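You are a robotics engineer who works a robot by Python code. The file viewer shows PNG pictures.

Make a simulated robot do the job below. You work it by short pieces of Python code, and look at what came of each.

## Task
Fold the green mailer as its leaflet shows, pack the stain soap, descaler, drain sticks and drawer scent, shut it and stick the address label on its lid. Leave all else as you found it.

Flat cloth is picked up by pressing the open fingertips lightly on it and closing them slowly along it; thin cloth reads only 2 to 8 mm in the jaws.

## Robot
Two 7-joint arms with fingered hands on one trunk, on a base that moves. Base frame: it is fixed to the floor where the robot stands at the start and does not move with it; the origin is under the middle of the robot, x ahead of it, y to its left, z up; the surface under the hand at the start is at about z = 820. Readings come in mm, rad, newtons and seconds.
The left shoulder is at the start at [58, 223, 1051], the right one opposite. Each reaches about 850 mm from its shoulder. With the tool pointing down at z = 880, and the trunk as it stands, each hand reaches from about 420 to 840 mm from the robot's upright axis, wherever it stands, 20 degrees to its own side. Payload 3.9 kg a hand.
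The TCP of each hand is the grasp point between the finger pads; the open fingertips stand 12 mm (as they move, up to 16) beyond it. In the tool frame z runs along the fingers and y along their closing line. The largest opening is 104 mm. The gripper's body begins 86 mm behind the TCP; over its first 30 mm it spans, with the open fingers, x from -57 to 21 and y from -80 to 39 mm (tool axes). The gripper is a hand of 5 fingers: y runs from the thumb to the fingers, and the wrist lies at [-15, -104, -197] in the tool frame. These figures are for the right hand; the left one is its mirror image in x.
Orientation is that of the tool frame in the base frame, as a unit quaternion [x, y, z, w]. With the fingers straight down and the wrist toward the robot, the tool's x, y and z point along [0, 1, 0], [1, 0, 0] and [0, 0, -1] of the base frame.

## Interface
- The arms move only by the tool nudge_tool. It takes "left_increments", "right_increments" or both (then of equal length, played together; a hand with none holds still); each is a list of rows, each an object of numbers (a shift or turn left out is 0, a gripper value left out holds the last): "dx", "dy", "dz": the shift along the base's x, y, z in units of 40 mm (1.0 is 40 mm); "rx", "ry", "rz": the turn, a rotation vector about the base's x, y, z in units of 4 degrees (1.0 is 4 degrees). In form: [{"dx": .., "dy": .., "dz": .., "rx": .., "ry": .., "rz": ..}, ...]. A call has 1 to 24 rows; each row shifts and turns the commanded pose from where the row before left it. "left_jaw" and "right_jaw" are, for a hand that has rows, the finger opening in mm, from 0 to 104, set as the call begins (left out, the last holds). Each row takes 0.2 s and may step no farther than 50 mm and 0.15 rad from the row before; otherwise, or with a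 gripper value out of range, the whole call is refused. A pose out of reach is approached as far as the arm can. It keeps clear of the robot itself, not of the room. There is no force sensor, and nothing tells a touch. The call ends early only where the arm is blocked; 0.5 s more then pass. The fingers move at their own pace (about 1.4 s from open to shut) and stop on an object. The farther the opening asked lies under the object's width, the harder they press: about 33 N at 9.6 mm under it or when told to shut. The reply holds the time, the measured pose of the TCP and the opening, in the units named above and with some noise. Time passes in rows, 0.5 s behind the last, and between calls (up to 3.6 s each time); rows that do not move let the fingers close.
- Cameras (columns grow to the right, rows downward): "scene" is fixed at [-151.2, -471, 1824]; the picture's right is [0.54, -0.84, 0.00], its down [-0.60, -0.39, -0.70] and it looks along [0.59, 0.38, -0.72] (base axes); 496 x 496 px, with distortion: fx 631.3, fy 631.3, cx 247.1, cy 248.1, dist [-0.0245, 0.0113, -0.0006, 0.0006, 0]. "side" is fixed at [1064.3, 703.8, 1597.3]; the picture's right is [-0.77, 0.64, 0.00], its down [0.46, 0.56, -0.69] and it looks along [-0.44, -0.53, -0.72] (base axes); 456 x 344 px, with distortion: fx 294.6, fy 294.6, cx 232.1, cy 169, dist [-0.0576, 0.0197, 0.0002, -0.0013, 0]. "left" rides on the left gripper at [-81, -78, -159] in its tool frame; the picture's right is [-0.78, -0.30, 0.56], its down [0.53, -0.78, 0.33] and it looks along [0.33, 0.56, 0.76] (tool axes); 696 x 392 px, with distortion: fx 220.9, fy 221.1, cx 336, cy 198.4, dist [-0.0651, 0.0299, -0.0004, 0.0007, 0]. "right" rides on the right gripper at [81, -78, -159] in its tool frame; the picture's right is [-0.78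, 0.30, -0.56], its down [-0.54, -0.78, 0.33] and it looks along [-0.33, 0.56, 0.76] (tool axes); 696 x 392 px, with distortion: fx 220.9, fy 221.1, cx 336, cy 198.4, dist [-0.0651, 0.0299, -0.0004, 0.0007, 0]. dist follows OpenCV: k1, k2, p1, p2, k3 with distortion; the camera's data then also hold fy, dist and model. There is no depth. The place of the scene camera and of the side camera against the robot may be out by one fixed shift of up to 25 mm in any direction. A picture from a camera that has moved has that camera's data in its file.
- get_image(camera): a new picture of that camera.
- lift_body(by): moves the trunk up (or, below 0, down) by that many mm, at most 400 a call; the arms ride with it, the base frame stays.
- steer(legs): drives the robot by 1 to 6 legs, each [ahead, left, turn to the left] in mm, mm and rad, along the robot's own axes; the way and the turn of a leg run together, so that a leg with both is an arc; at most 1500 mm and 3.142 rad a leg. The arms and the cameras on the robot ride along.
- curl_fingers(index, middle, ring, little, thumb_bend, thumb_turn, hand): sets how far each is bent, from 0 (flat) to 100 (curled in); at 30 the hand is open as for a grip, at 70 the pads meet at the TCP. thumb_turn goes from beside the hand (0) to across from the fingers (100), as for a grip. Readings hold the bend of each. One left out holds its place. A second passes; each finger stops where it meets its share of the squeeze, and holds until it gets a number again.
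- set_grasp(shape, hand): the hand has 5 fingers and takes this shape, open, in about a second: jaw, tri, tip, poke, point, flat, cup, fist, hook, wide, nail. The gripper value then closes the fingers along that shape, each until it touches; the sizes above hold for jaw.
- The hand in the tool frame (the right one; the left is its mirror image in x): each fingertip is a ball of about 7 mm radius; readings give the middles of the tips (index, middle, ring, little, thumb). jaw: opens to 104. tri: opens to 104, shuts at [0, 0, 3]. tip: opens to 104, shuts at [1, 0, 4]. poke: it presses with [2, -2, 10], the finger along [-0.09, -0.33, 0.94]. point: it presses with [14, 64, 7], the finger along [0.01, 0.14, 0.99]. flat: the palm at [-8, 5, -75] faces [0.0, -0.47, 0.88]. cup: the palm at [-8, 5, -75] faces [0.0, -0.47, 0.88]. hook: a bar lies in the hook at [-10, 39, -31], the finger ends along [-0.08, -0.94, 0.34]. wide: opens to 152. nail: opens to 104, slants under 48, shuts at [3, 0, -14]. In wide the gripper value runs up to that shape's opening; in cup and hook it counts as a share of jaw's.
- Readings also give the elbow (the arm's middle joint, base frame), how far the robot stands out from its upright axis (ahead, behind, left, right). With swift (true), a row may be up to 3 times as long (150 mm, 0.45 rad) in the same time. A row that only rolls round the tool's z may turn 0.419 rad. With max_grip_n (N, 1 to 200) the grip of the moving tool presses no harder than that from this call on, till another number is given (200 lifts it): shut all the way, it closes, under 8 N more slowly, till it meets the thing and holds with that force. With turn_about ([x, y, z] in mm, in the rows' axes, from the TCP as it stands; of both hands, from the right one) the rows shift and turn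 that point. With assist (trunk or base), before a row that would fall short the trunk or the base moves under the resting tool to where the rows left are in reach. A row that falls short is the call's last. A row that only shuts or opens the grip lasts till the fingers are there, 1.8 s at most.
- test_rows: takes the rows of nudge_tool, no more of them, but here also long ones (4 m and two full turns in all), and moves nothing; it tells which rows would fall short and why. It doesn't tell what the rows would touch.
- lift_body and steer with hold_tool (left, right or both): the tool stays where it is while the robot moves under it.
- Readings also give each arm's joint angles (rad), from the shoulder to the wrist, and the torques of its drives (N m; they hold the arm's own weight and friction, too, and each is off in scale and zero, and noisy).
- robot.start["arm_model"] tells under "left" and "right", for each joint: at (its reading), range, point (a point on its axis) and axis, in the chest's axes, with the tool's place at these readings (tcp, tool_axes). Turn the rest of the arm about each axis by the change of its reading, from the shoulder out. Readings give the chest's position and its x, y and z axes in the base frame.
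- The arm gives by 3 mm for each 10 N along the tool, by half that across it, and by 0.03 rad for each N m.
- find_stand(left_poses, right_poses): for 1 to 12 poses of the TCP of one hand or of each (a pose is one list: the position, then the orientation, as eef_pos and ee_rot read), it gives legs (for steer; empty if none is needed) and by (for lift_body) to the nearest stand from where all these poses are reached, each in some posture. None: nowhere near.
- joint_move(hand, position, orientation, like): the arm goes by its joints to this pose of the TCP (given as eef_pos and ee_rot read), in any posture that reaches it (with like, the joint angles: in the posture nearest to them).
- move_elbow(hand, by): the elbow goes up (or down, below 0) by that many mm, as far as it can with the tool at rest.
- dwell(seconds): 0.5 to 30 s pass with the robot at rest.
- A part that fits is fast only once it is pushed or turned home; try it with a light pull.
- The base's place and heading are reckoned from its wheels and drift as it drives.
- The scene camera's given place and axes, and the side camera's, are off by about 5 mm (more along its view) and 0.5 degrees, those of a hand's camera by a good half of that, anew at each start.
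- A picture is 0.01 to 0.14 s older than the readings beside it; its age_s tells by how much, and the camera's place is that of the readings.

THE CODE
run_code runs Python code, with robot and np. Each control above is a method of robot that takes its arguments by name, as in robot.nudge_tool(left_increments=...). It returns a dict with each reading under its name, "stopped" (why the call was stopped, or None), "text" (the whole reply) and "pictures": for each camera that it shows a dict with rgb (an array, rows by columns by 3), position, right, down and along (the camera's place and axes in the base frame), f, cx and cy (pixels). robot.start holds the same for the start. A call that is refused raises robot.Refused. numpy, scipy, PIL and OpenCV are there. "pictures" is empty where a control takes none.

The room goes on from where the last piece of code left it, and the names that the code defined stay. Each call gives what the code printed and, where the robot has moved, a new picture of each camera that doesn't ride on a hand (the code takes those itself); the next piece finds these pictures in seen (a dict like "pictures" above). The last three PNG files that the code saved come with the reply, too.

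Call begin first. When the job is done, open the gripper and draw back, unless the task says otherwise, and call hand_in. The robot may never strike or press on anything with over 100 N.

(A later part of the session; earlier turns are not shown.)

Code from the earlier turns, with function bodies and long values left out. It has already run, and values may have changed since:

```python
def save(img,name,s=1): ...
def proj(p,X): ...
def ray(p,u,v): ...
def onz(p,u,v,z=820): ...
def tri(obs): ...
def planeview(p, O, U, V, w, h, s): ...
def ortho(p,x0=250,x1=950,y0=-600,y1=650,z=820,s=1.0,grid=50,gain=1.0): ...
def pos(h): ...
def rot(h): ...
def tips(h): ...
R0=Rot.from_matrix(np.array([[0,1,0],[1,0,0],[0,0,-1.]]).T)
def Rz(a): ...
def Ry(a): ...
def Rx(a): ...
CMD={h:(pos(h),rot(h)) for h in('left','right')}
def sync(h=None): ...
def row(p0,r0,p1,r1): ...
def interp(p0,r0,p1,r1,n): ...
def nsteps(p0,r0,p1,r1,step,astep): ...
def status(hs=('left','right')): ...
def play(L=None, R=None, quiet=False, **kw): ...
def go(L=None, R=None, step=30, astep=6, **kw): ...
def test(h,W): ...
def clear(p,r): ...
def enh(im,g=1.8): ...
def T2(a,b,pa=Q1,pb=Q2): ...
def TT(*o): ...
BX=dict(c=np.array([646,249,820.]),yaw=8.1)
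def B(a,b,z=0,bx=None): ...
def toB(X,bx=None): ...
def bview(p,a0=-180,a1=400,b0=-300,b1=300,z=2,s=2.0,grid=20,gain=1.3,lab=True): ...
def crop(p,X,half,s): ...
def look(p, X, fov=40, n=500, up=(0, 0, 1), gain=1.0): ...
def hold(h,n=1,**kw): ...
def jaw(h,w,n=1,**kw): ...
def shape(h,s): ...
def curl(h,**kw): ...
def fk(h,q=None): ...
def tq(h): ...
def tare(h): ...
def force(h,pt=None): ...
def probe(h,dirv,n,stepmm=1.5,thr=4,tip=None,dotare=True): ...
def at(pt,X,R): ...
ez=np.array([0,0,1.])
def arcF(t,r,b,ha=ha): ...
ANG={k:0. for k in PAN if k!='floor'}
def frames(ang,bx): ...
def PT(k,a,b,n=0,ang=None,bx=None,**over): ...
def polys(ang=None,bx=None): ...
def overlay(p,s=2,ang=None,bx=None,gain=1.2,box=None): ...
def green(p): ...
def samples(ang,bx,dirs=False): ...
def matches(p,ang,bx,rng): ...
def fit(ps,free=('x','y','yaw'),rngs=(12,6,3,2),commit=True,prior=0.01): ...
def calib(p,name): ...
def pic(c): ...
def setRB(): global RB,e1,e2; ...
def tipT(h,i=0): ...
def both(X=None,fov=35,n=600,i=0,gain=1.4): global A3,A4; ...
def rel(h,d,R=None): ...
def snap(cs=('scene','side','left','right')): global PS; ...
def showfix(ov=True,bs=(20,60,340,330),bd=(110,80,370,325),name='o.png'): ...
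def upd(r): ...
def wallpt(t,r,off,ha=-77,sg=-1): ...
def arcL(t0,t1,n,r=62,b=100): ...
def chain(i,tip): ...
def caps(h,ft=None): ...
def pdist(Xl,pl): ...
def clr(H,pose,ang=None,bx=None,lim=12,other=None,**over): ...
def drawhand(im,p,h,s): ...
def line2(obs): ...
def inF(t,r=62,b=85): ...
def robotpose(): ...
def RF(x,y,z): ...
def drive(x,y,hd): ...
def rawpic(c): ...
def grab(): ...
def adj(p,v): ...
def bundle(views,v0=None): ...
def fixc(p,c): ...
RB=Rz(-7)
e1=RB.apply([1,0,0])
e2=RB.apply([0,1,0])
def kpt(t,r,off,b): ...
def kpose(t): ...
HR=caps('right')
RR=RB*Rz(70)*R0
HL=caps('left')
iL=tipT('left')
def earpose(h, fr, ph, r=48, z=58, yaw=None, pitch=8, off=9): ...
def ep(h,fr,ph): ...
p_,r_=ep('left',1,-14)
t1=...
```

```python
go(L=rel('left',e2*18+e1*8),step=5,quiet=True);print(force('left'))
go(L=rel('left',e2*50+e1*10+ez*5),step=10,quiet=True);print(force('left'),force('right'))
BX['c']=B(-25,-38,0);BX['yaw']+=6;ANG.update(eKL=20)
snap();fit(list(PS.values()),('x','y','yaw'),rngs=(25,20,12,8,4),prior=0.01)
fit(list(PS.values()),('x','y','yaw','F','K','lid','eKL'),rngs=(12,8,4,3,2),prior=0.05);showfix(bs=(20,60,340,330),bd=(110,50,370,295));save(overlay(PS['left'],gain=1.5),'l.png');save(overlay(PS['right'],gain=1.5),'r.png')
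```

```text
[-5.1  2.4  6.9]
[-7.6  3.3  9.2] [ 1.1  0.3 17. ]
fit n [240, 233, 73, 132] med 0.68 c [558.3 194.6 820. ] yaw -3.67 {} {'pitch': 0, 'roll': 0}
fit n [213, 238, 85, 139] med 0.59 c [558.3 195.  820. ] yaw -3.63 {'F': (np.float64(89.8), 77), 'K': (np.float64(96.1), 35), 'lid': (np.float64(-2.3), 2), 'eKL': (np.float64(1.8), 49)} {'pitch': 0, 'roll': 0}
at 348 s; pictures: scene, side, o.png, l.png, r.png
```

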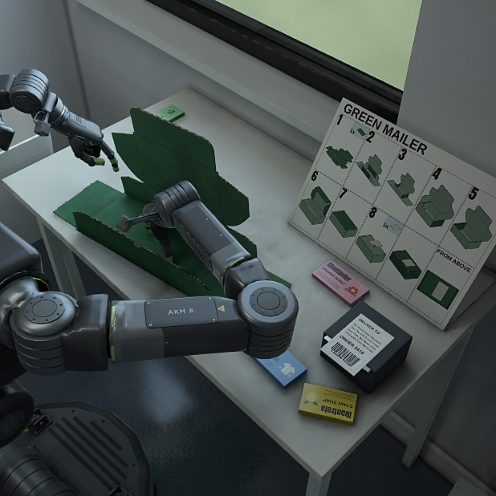

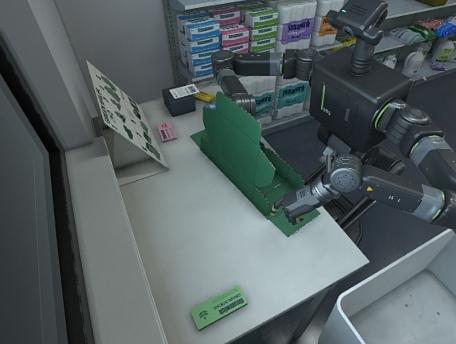

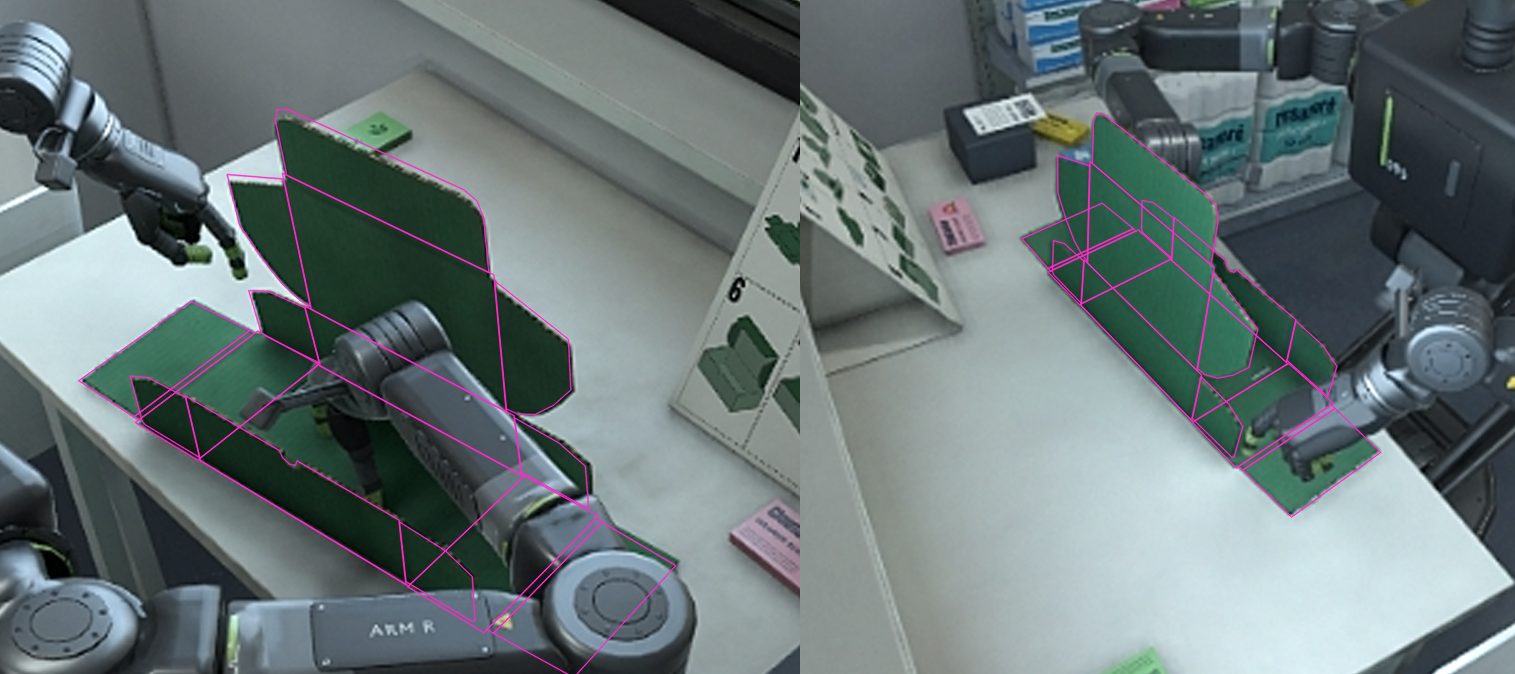

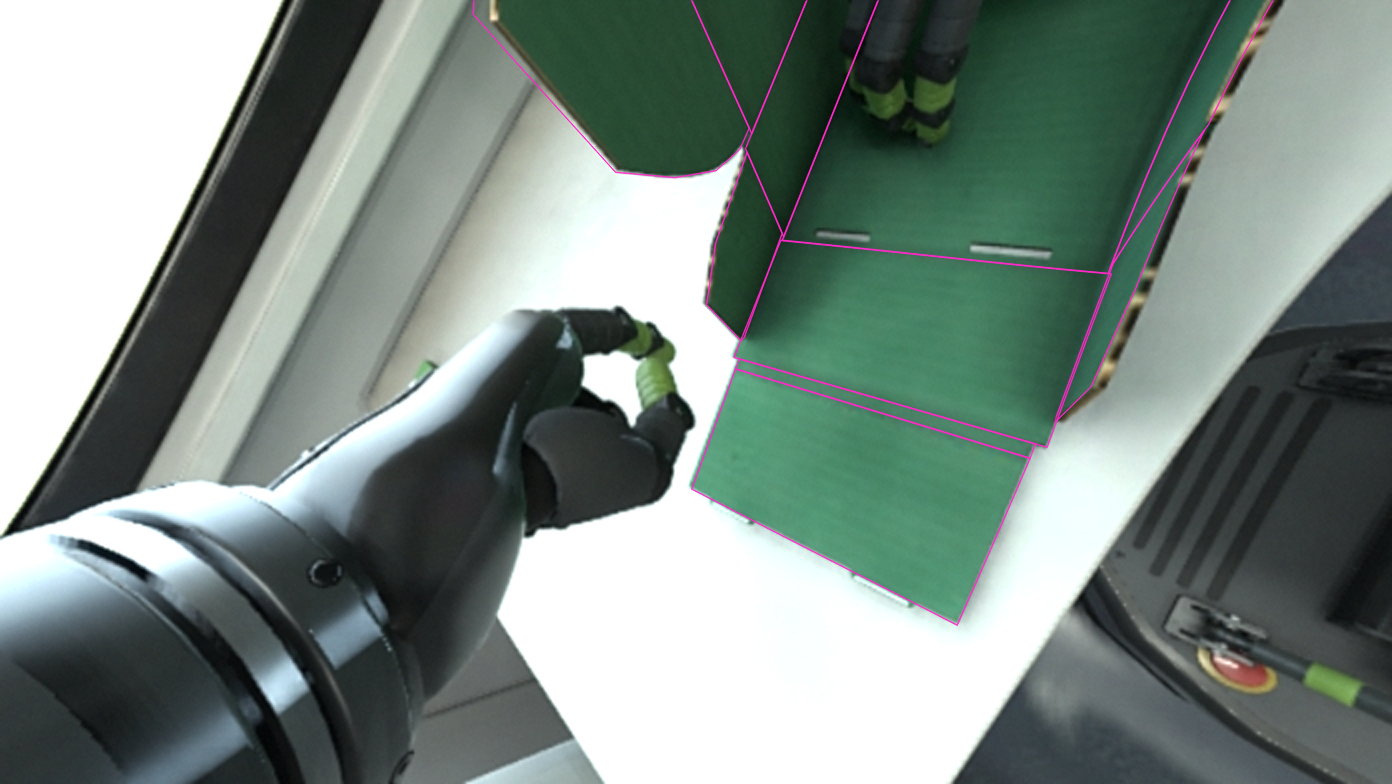

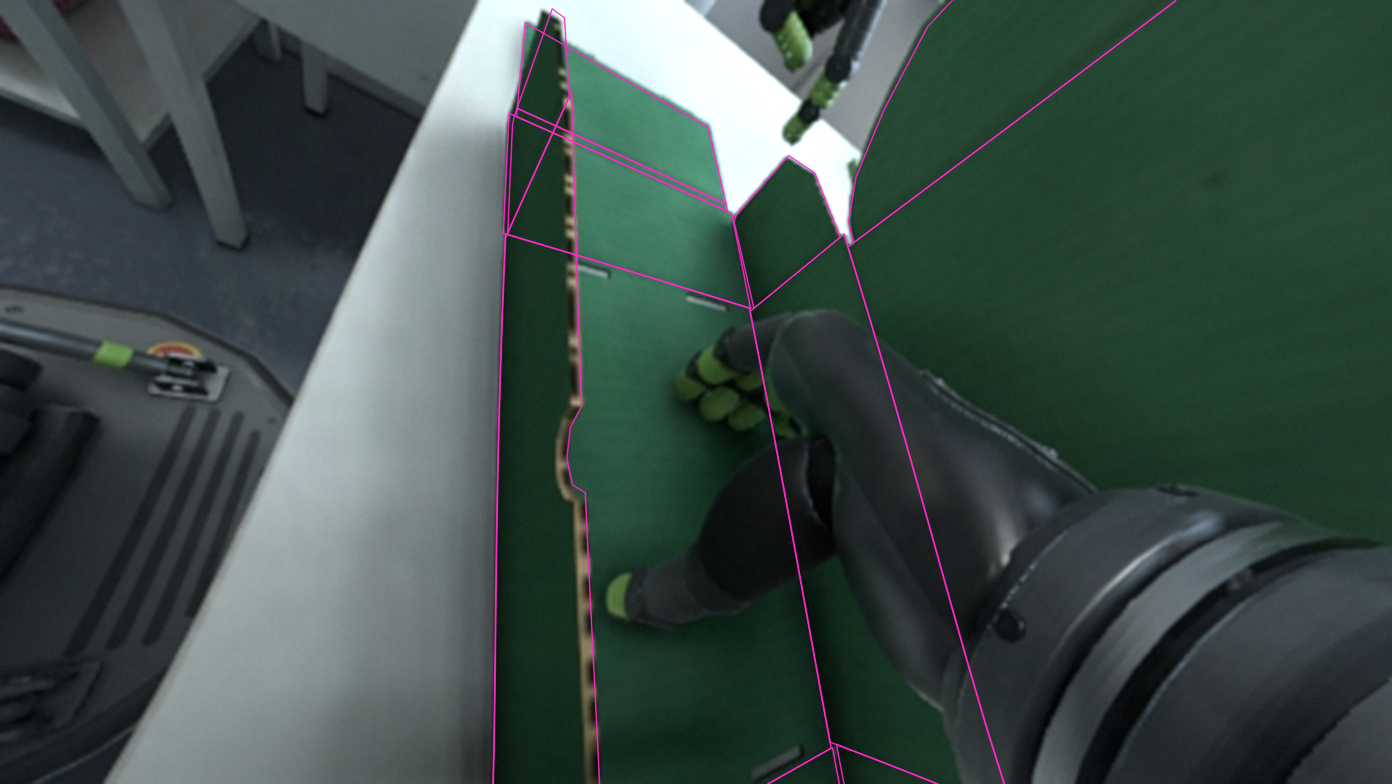

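```python
setRB();ANG.update(DL=5)
go(L=(B(40,260,120),RB*Rz(-70)*R0),R=rel('right',ez*14),step=20,quiet=True)
go(R=rel('right',ez*80-e1*8),step=15,quiet=True)
jaw('right',104);HO=caps('right');jaw('right',84);HR=caps('right');RR=RB*Rz(3)*R0
for a in(2,5,8,11): print(a,clr(HO,(B(a,20,13),RR),K=88,lid=-2,lim=15),clr(HR,(B(a,20,13),RR),lim=15),clr(HR,(B(a,20,100),RR),lim=15))
HL=caps('left')
def ep(h,fr,ph):
    yaw=np.interp(ph,[0,60,90,140],[88,80,62,50]) if fr>0 else np.interp(ph,[0,60,140],[85,75,55])
    return earpose(h,fr,ph,r=52,z=np.interp(ph,[40,110],[24,38]),yaw=yaw,pitch=0)
for ph in[-14,15,30,45,60,75,90,115,135]: print(ph,clr(HL,ep('left',1,ph),lim=10,K=88,eKL=max(ph,0),other=(HO,(B(7,20,13),RR))))
print(test('right',[(B(7,20,100),RR),(B(7,20,13),RR)])['text'].split('\n')[0])
```

```text
2 {'floor': (-1, 'mi2'), 'F': (8, 'th1'), 'K': (0, 'mi1'), 'table': (2, 'mi2')} {'floor': (-1, 'th2'), 'F': (14, 'th1'), 'K': (-4, 'mi0'), 'lid': (10, 'mi0'), 'table': (2, 'th2')} {'lid': (-10, 'mi0')}
5 {'floor': (-1, 'mi2'), 'F': (11, 'th1'), 'K': (-3, 'mi1'), 'table': (2, 'mi2')} {'floor': (-1, 'th2'), 'K': (-6, 'mi0'), 'lid': (8, 'mi0'), 'table': (2, 'th2')} {'K': (14, 'mi2'), 'lid': (-11, 'mi0')}
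8 {'floor': (-1, 'mi2'), 'F': (14, 'th1'), 'K': (-6, 'mi1'), 'lid': (13, 'mi0'), 'table': (2, 'mi2')} {'floor': (-1, 'th2'), 'K': (-9, 'mi0'), 'lid': (5, 'mi0'), 'table': (2, 'th2')} {'K': (12, 'mi2'), 'lid': (-11, 'mi0')}
11 {'floor': (-1, 'mi2'), 'K': (-9, 'mi1'), 'lid': (11, 'mi0'), 'table': (2, 'mi2')} {'floor': (-1, 'th2'), 'K': (-10, 'mi0'), 'lid': (3, 'mi0'), 'table': (2, 'th2')} {'K': (10, 'mi2'), 'lid': (-11, 'mi0')}
-14 {'eKL': (9, 'th2')}
15 {'eKL': (-1, 'ix0')}
30 {'eKL': (-1, 'ix1')}
45 {'eKL': (-1, 'ix1')}
60 {'eKL': (-1, 'ix1')}
75 {'eKL': (0, 'ix1')}
90 {'eKL': (0, 'ix1')}
115 {'eKL': (1, 'ix1')}
135 {'eKL': (1, 'ix1'), 'hand': (18, 'cam', 'cam')}
every row is in reach
at 354 s; pictures: scene, side
```

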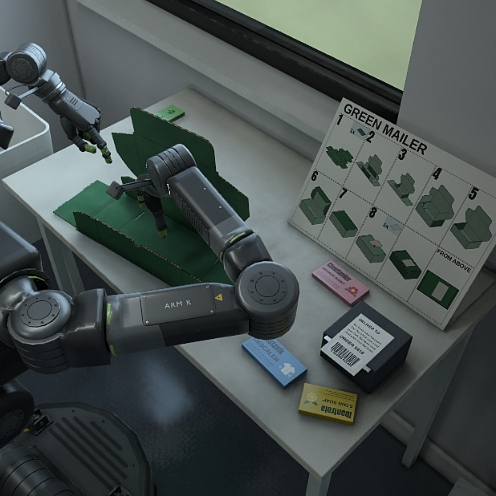

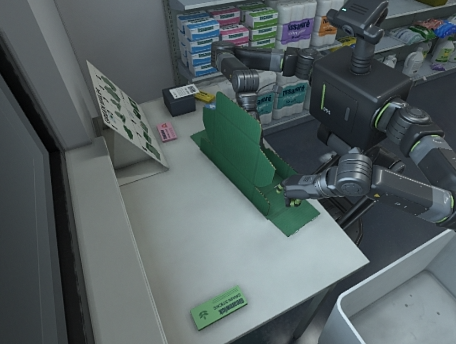

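```python
jaw('right',62);HR=caps('right')
print(clr(HR,(B(-14,20,100),RR),lim=15),clr(HR,(B(-8,20,50),RR),lim=15),clr(HR,(B(3,20,13),RR),lim=15))
go(R=[(B(-16,20,100),RR),(B(-8,20,50),RR),(B(3,20,22),RR)],step=15);tare('right')
go(R=(B(3,20,10),RR),step=5);print(force('right'))
jaw('right',104,2)
go(R=(B(3,20,5),RR),step=5);print(force('right'),toB(tips('right')))
ANG.update(K=89)
snap();fit(list(PS.values()),('x','y','yaw','F','K','lid'),rngs=(12,8,4,3,2),prior=0.05);setRB();showfix(bs=(20,60,340,330),bd=(110,50,370,295));save(overlay(PS['left'],gain=1.3),'l.png')
```

```text
{'lid': (10, 'mi0')} {'F': (9, 'th1'), 'K': (9, 'mi0'), 'lid': (8, 'mi0')} {'floor': (-1, 'mi2'), 'K': (1, 'mi0'), 'lid': (12, 'mi0'), 'table': (2, 'mi2')}
right pos [563.5 215.2 840.2] err [ 1.   0.5 -1.8] aerr [0.2 0.2 0.2] w 62.2 elbow [ 429.9  -99.7 1054.8] q [1.76, 0.51, -1.64, 2.2, 0.9, -1.51, 1.6]
right pos [562.1 215.1 834.7] err [-0.4  0.4  4.7] aerr [ 0.4 -0.2 -0. ] w 61.4 elbow [ 429.9 -100.6 1050.9] q [1.74, 0.51, -1.65, 2.2, 0.88, -1.51, 1.61]
[-0.7 -1.8 14.3]
right pos [563.7 216.1 832.5] err [1.2 1.4 7.5] aerr [ 0.1 -2.   0.1] w 99.0 elbow [ 430.3 -100.6 1058.9] q [1.74, 0.5, -1.69, 2.2, 0.83, -1.49, 1.63]
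[ 3.3 -1.4 18.4] [[ 63.   30.2  11.8]
 [ 62.5  14.1  10.8]
 [ 66.2  -3.7  14.4]
 [ 62.2 -19.2  33.5]
 [-56.2  18.3   9.6]]
fit n [179, 236, 162, 107] med 0.57 c [566.  195.1 820. ] yaw -3.89 {'F': (np.float64(89.5), 95), 'K': (np.float64(89.8), 35), 'lid': (np.float64(-3.3), 3)} {'pitch': 0, 'roll': 0}
at 364 s; pictures: scene, side, o.png, l.png
```

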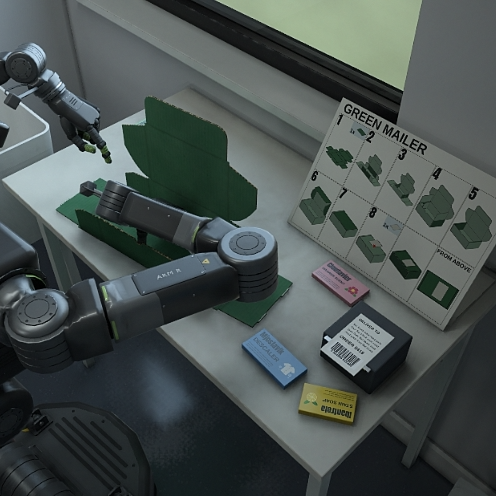

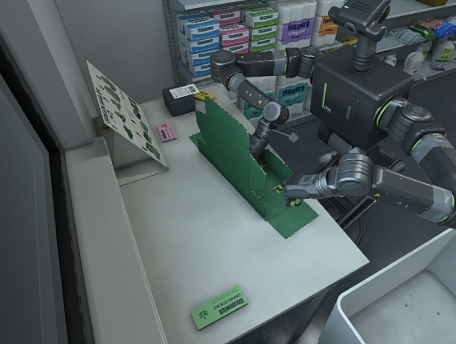

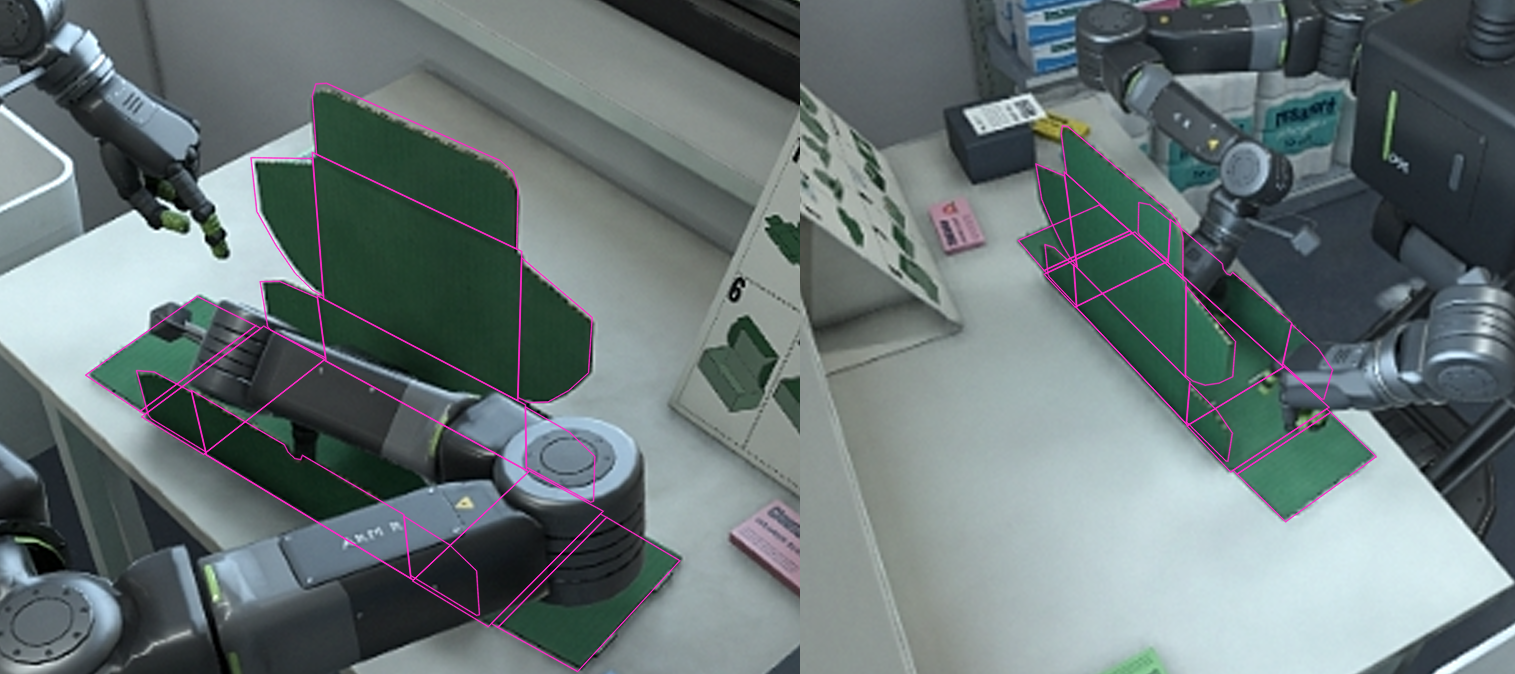

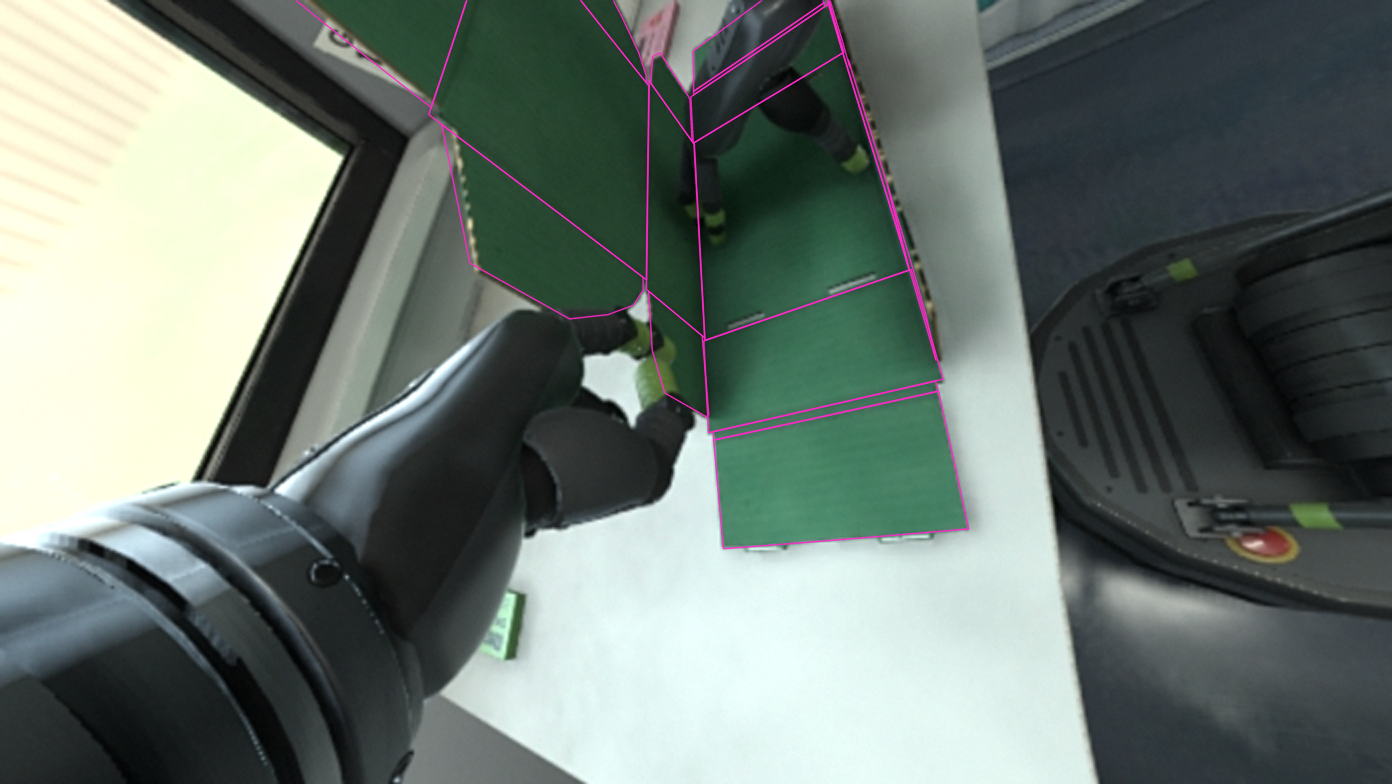

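```python
def guard(h,T,n=4,thr=5.0,tip=0,verbose=True):
    for s in range(0,len(T),n):
        res=play(**{('L' if h=='left' else 'R'):T[s:s+n]},quiet=True);e=RB.inv().apply(pos(h)-CMD[h][0])
        if verbose: print('  tip',toB(tips(h)[tip]),'err',e)
        if res['stopped'] or np.linalg.norm(e)>thr: print('GUARD stop');return False
    return True
p_,r_=ep('left',1,-16)
go(L=[(p_+e2*70+e1*10+ez*50,r_),(p_+e2*40+e1*5,r_),(p_,r_)],step=15)
guard('left',[ep('left',1,t) for t in np.linspace(-16,60,17)[1:]])
ANG['eKL']=55
snap();save(overlay(PS['left'],gain=1.5),'l0.png');save(overlay(PS['right'],gain=1.6),'r0.png')
```

```text
left pos [691.3 414.1 841.7] err [-1.9 -0.8 -2.1] aerr [ 0.1 -0.1  0.2] w 96.2 elbow [ 480.   719.2 1029.5] q [1.59, 0.84, -1.41, 1.49, 1.96, -1.19, -0.9]
  tip [ 83.2 169.6  23.4] err [-0.2 -0.8 -0.6]
  tip [ 67.9 170.6  22.1] err [ 0.5  0.4 -1.7]
  tip [ 52.8 163.   21.8] err [ 1.1  0.7 -2.2]
  tip [ 36.5 151.6  25.9] err [ 0.1  0.3 -1.3]
at 374 s; pictures: scene, side, l0.png, r0.png
```

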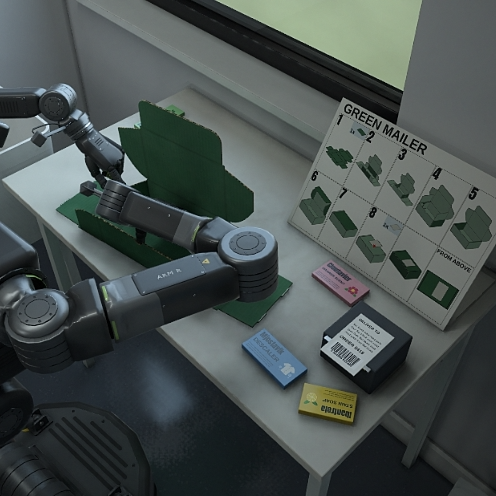

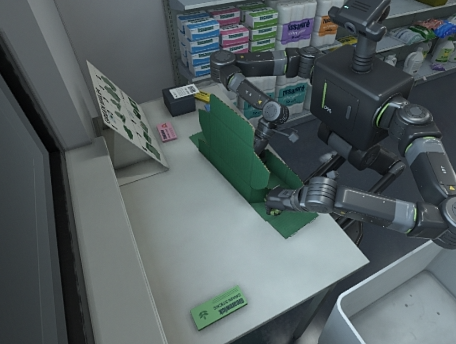

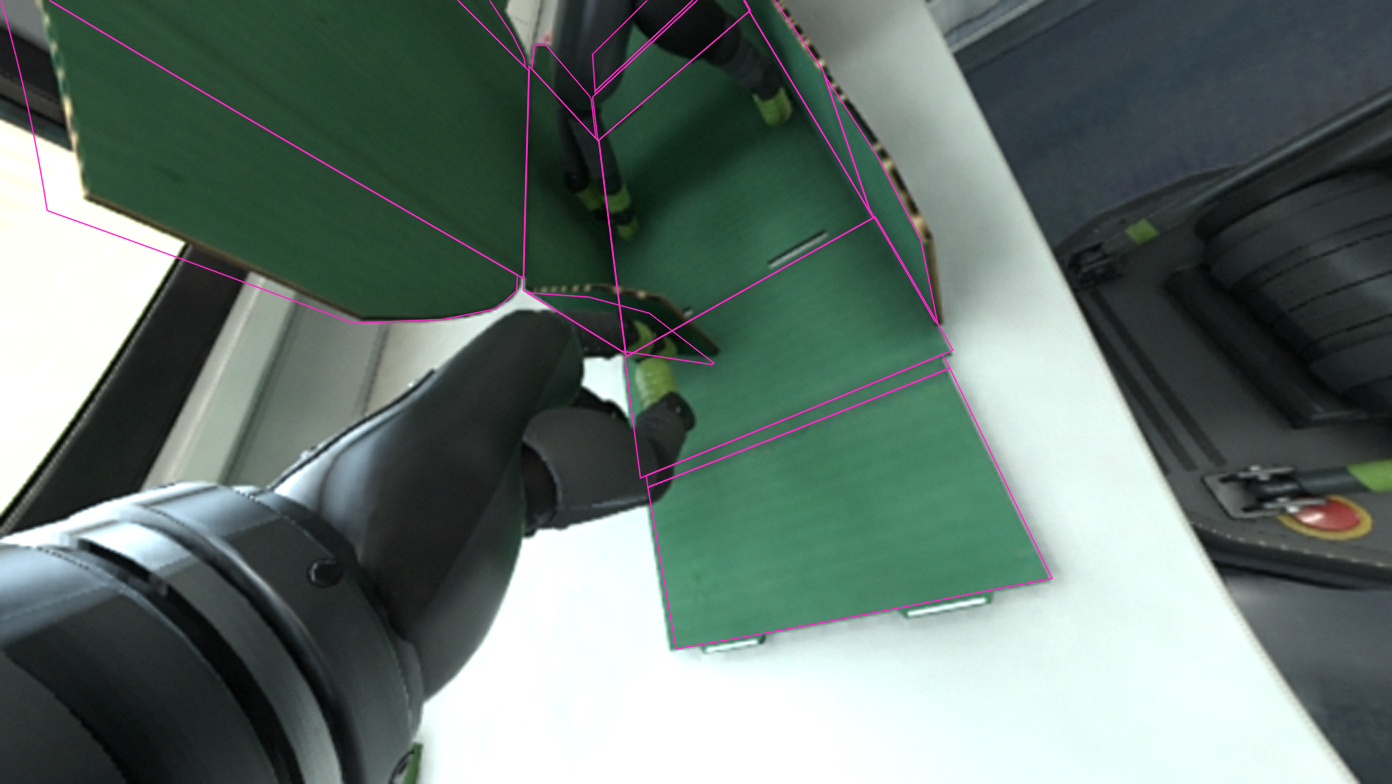

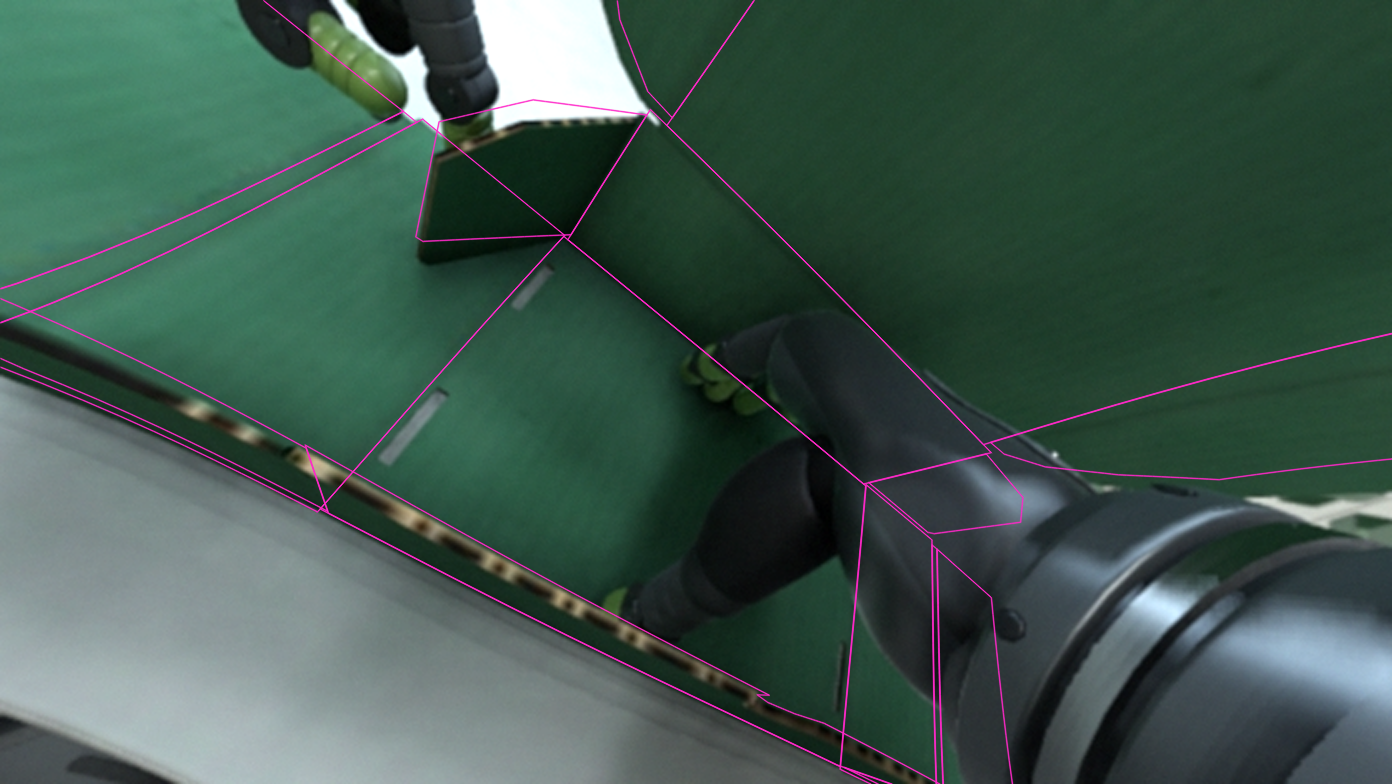

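```python
guard('left',[ep('left',1,t) for t in np.linspace(60,132,17)[1:]])
ANG['eKL']=132
p=pic('right');save(overlay(p,gain=1.6),'r0.png')
play(L=[ep('left',1,t) for t in np.linspace(132,65,11)[1:]])
ANG['eKL']=90
snap();save(overlay(PS['right'],gain=1.6),'r1.png')
```

```text
tip [ 29.5 138.3  32.4] err [-0.3  0.3 -0.2]
  tip [ 26.  122.2  33.1] err [ 1.   0.7 -1.9]
  tip [ 26.7 108.4  36.5] err [ 0.1  1.1 -1.6]
  tip [33.1 90.3 37.7] err [-0.2  0.7 -1.6]
left pos [613.3 405.3 847.4] err [ 0.   0.1 -1. ] aerr [-0.1 -0.2 -0.1] w 0.0 elbow [ 444.9  762.8 1034.2] q [1.59, 1.02, -1.44, 1.93, 1.76, -1.0, -0.43]
at 387 s; pictures: scene, side, r0.png, r1.png
```

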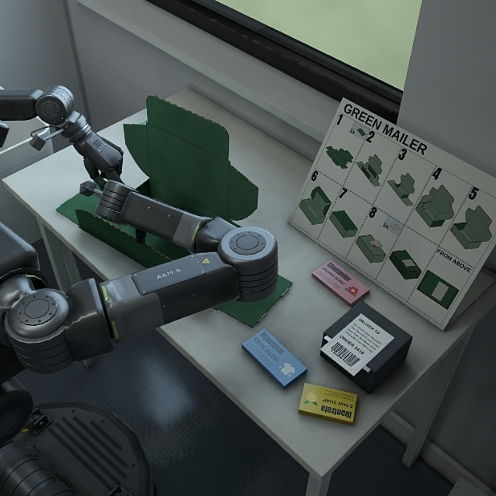

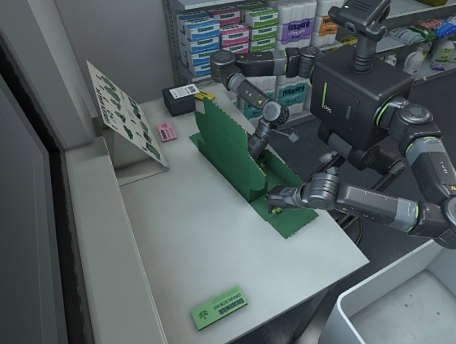

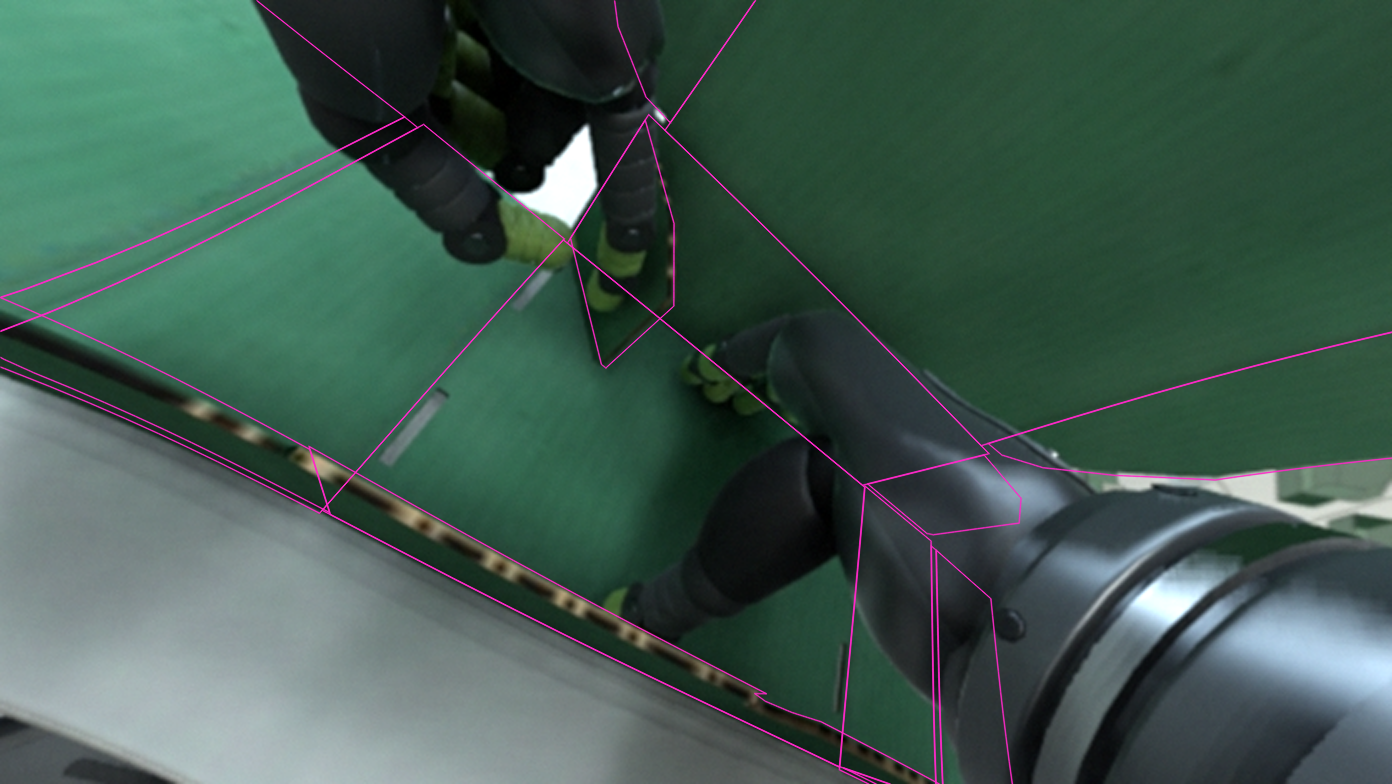

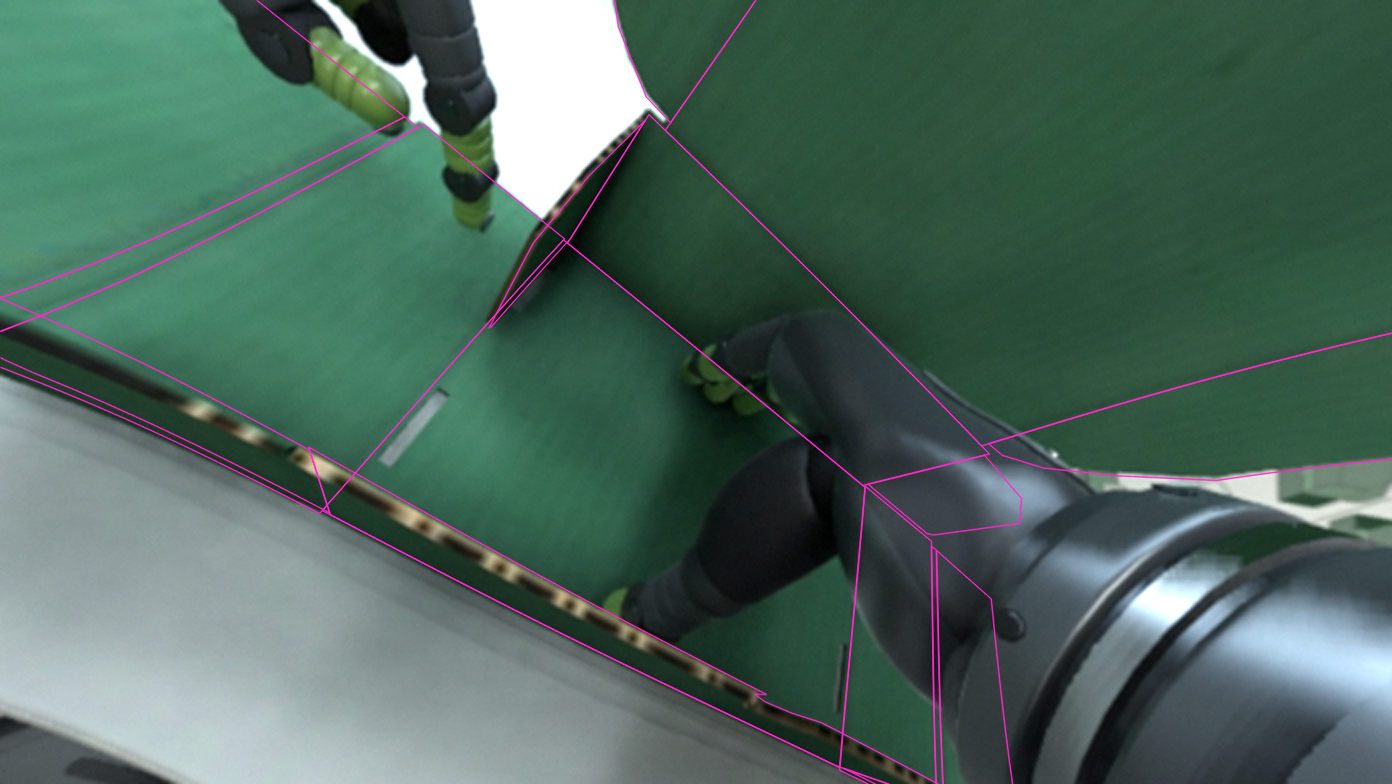

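```python
for ph in[-16,15,45,75,90,115,135]: print(ph,clr(HL,ep('left',-1,ph),lim=10,eFL=max(ph,0),other=(HO,CMD['right'])))
p_,r_=ep('left',-1,-18)
W=[rel('left',e2*25+ez*10),(CMD['left'][0]+e2*30+ez*85-e1*20,None),(p_+e2*20+ez*90-e1*10,r_),(p_+e2*10+ez*20-e1*10,r_),(p_,r_)]
print(clr(HL,W[3],lim=15),clr(HL,W[2],lim=15,other=(HO,CMD['right'])))
print(test('left',[(w[0],w[1] or CMD['left'][1]) for w in W[2:]]+[ep('left',-1,ph) for ph in[45,90,135]])['text'].split('\n')[0])
```

```text
-16 {'eFL': (7, 'mi0')}
15 {'eFL': (-1, 'ix0')}
45 {'eFL': (0, 'ix1')}
75 {'eFL': (1, 'ix1')}
90 {'eFL': (1, 'ix1')}
115 {'eFL': (1, 'ix1')}
135 {'F': (-5, 'th1'), 'eFL': (-5, 'th1'), 'hand': (28, 'palm0', 'cam')}
{} {}
every row is in reach
at 389 s; pictures: scene, side
```

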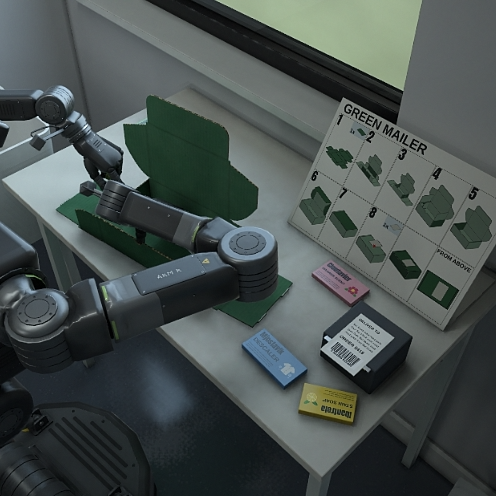

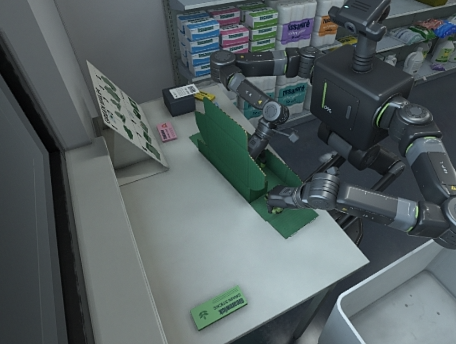

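```python
def ep(h,fr,ph):
    yaw=np.interp(ph,[0,60,90,140],[88,80,62,50]) if fr>0 else np.interp(ph,[0,60,140],[80,75,72])
    return earpose(h,fr,ph,r=52,z=np.interp(ph,[40,110],[24,38]) if fr>0 else np.interp(ph,[60,125],[22,48]),yaw=yaw,pitch=0)
for ph in[-16,15,45,75,90,115,135]: print(ph,clr(HL,ep('left',-1,ph),lim=10,eFL=max(ph,0),other=(HO,CMD['right'])))
p_,r_=ep('left',-1,-18)
go(L=[rel('left',e2*25+ez*10),(CMD['left'][0]+e2*30+ez*85-e1*20,None),(p_+e2*20+ez*90-e1*10,r_),(p_+e2*10+ez*20-e1*10,r_),(p_,r_)],step=20)
guard('left',[ep('left',-1,t) for t in np.linspace(-18,60,17)[1:]])
ANG['eFL']=60
snap();save(overlay(PS['left'],gain=1.5),'l0.png');save(overlay(PS['right'],gain=1.6),'r0.png')
```

```text
-16 {'eFL': (9, 'mi0')}
15 {'eFL': (0, 'ix1')}
45 {'eFL': (1, 'ix1')}
75 {'eFL': (1, 'ix1')}
90 {'eFL': (1, 'ix1')}
115 {'eFL': (1, 'ix1')}
135 {'F': (10, 'th1'), 'eFL': (1, 'ix1')}
left pos [482.  432.8 840.6] err [-0.8  2.2 -0.8] aerr [-0.1 -0.   0.1] w 0.0 elbow [ 369.8  816.1 1047.4] q [1.66, 1.31, -1.55, 2.4, 1.69, -0.92, -0.28]
  tip [-86.  171.   22.1] err [-1.4  0.8  0. ]
  tip [-69.  170.   20.5] err [-1.5 -0.1 -1.2]
  tip [-51.9 163.7  21.4] err [-2.5 -0.8 -1.1]
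  tip [-36.6 153.3  20.4] err [ 0.   1.4 -1. ]
at 402 s; pictures: scene, side, l0.png, r0.png
```

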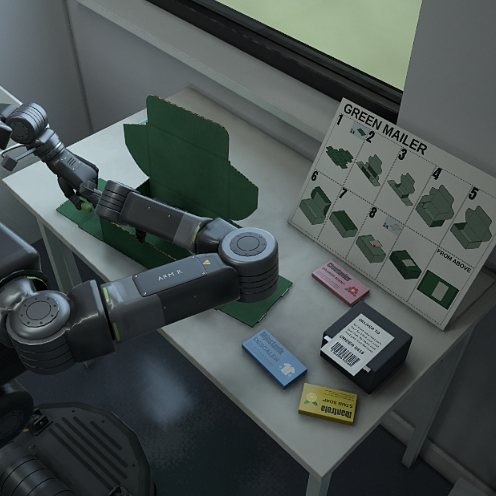

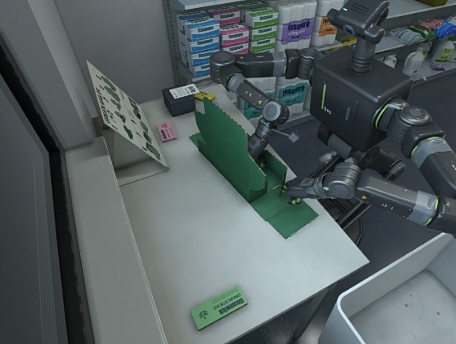

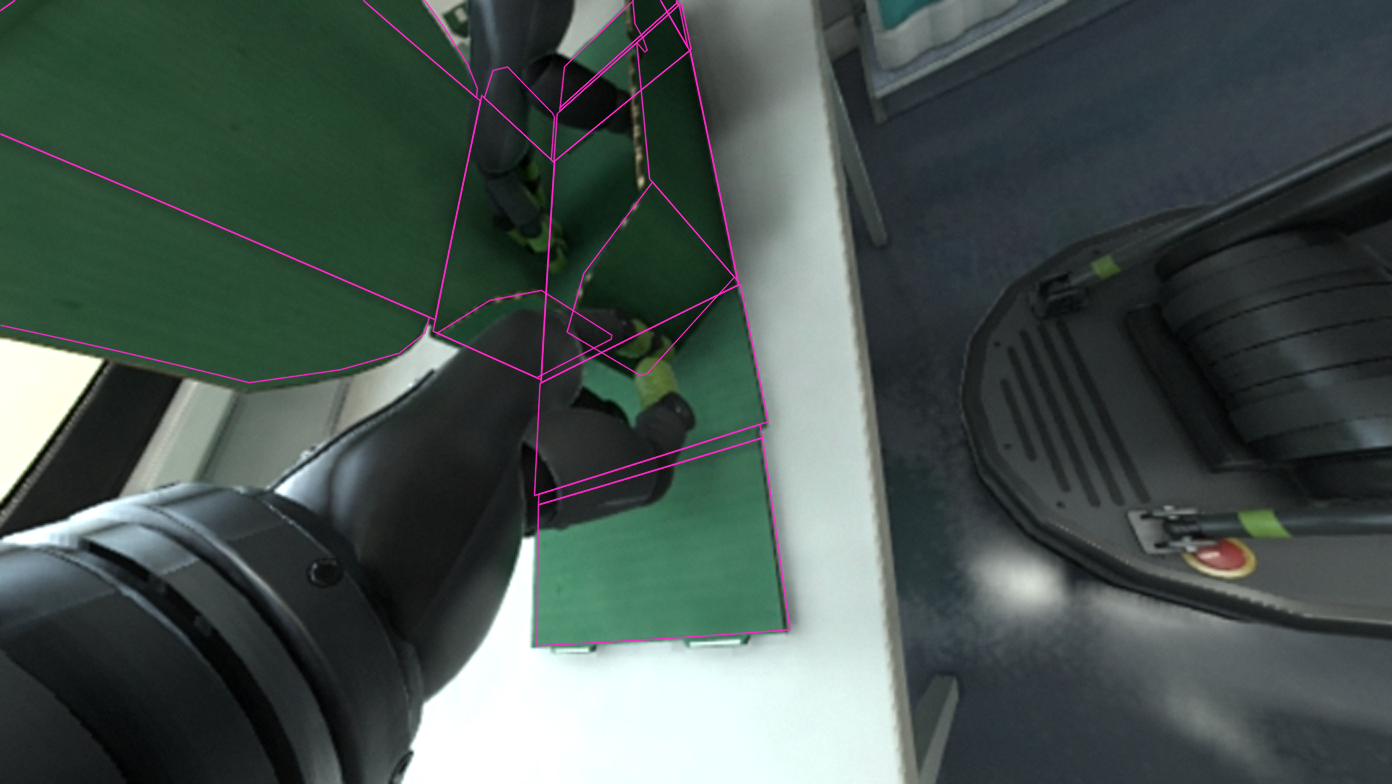

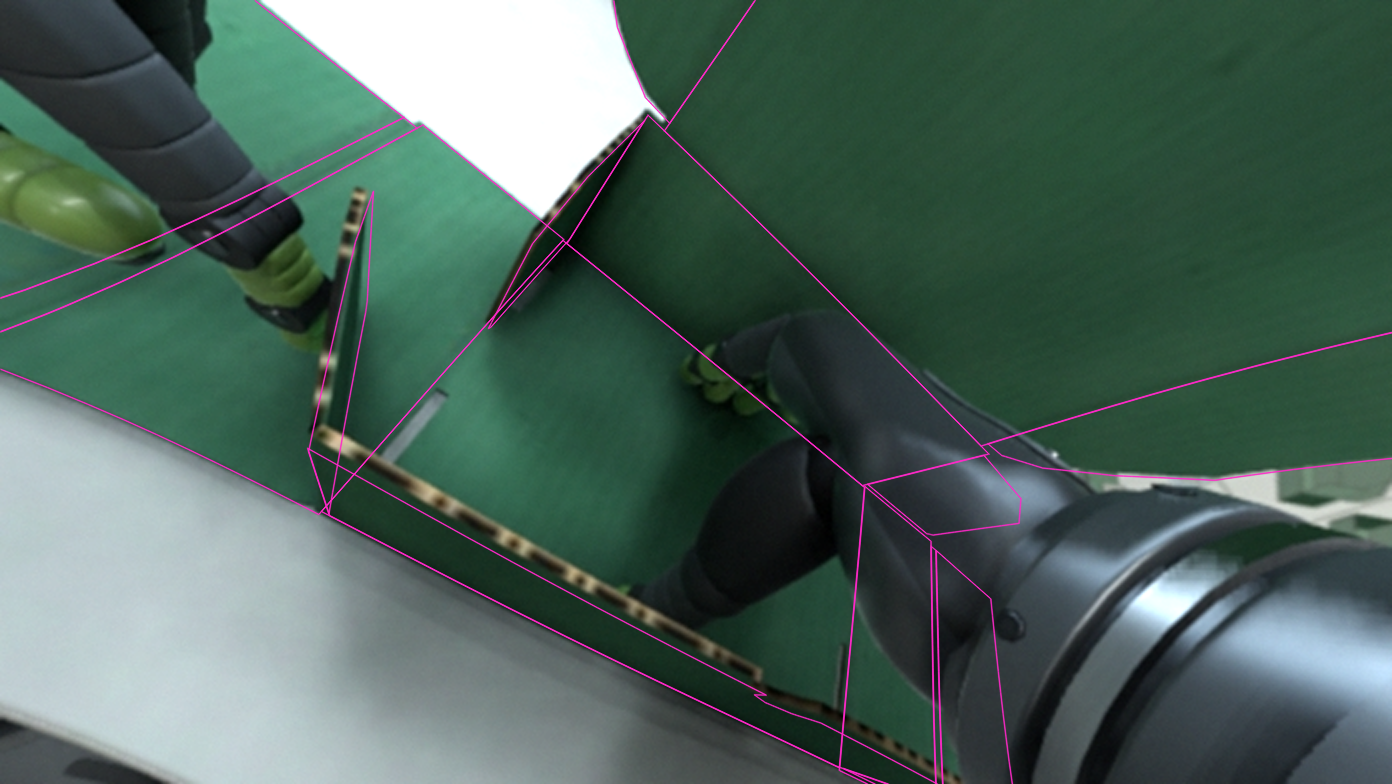

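```python
guard('left',[ep('left',-1,t) for t in np.linspace(60,134,17)[1:]])
ANG['eFL']=132
p=pic('right');save(overlay(p,gain=1.6),'r0.png')
play(L=[ep('left',-1,t) for t in np.linspace(134,65,11)[1:]])
ANG['eFL']=90
snap();save(overlay(PS['right'],gain=1.6),'r1.png')
```

```text
tip [-28.3 137.3  29.1] err [-0.2  0.1 -0.1]
  tip [-24.3 120.6  37.7] err [-0.6  0.9  0.8]
  tip [-26.  102.4  44.7] err [-0.3 -0.4 -0.9]
  tip [-33.8  89.7  47.4] err [-0.5  1.1 -1.2]
left pos [543.5 409.1 842.9] err [-0.3 -0.4 -0.7] aerr [-0.1  0.2 -0. ] w 95.7 elbow [ 409.8  789.2 1043.6] q [1.59, 1.15, -1.49, 2.21, 1.64, -0.94, -0.22]
at 414 s; pictures: scene, side, r0.png, r1.png
```

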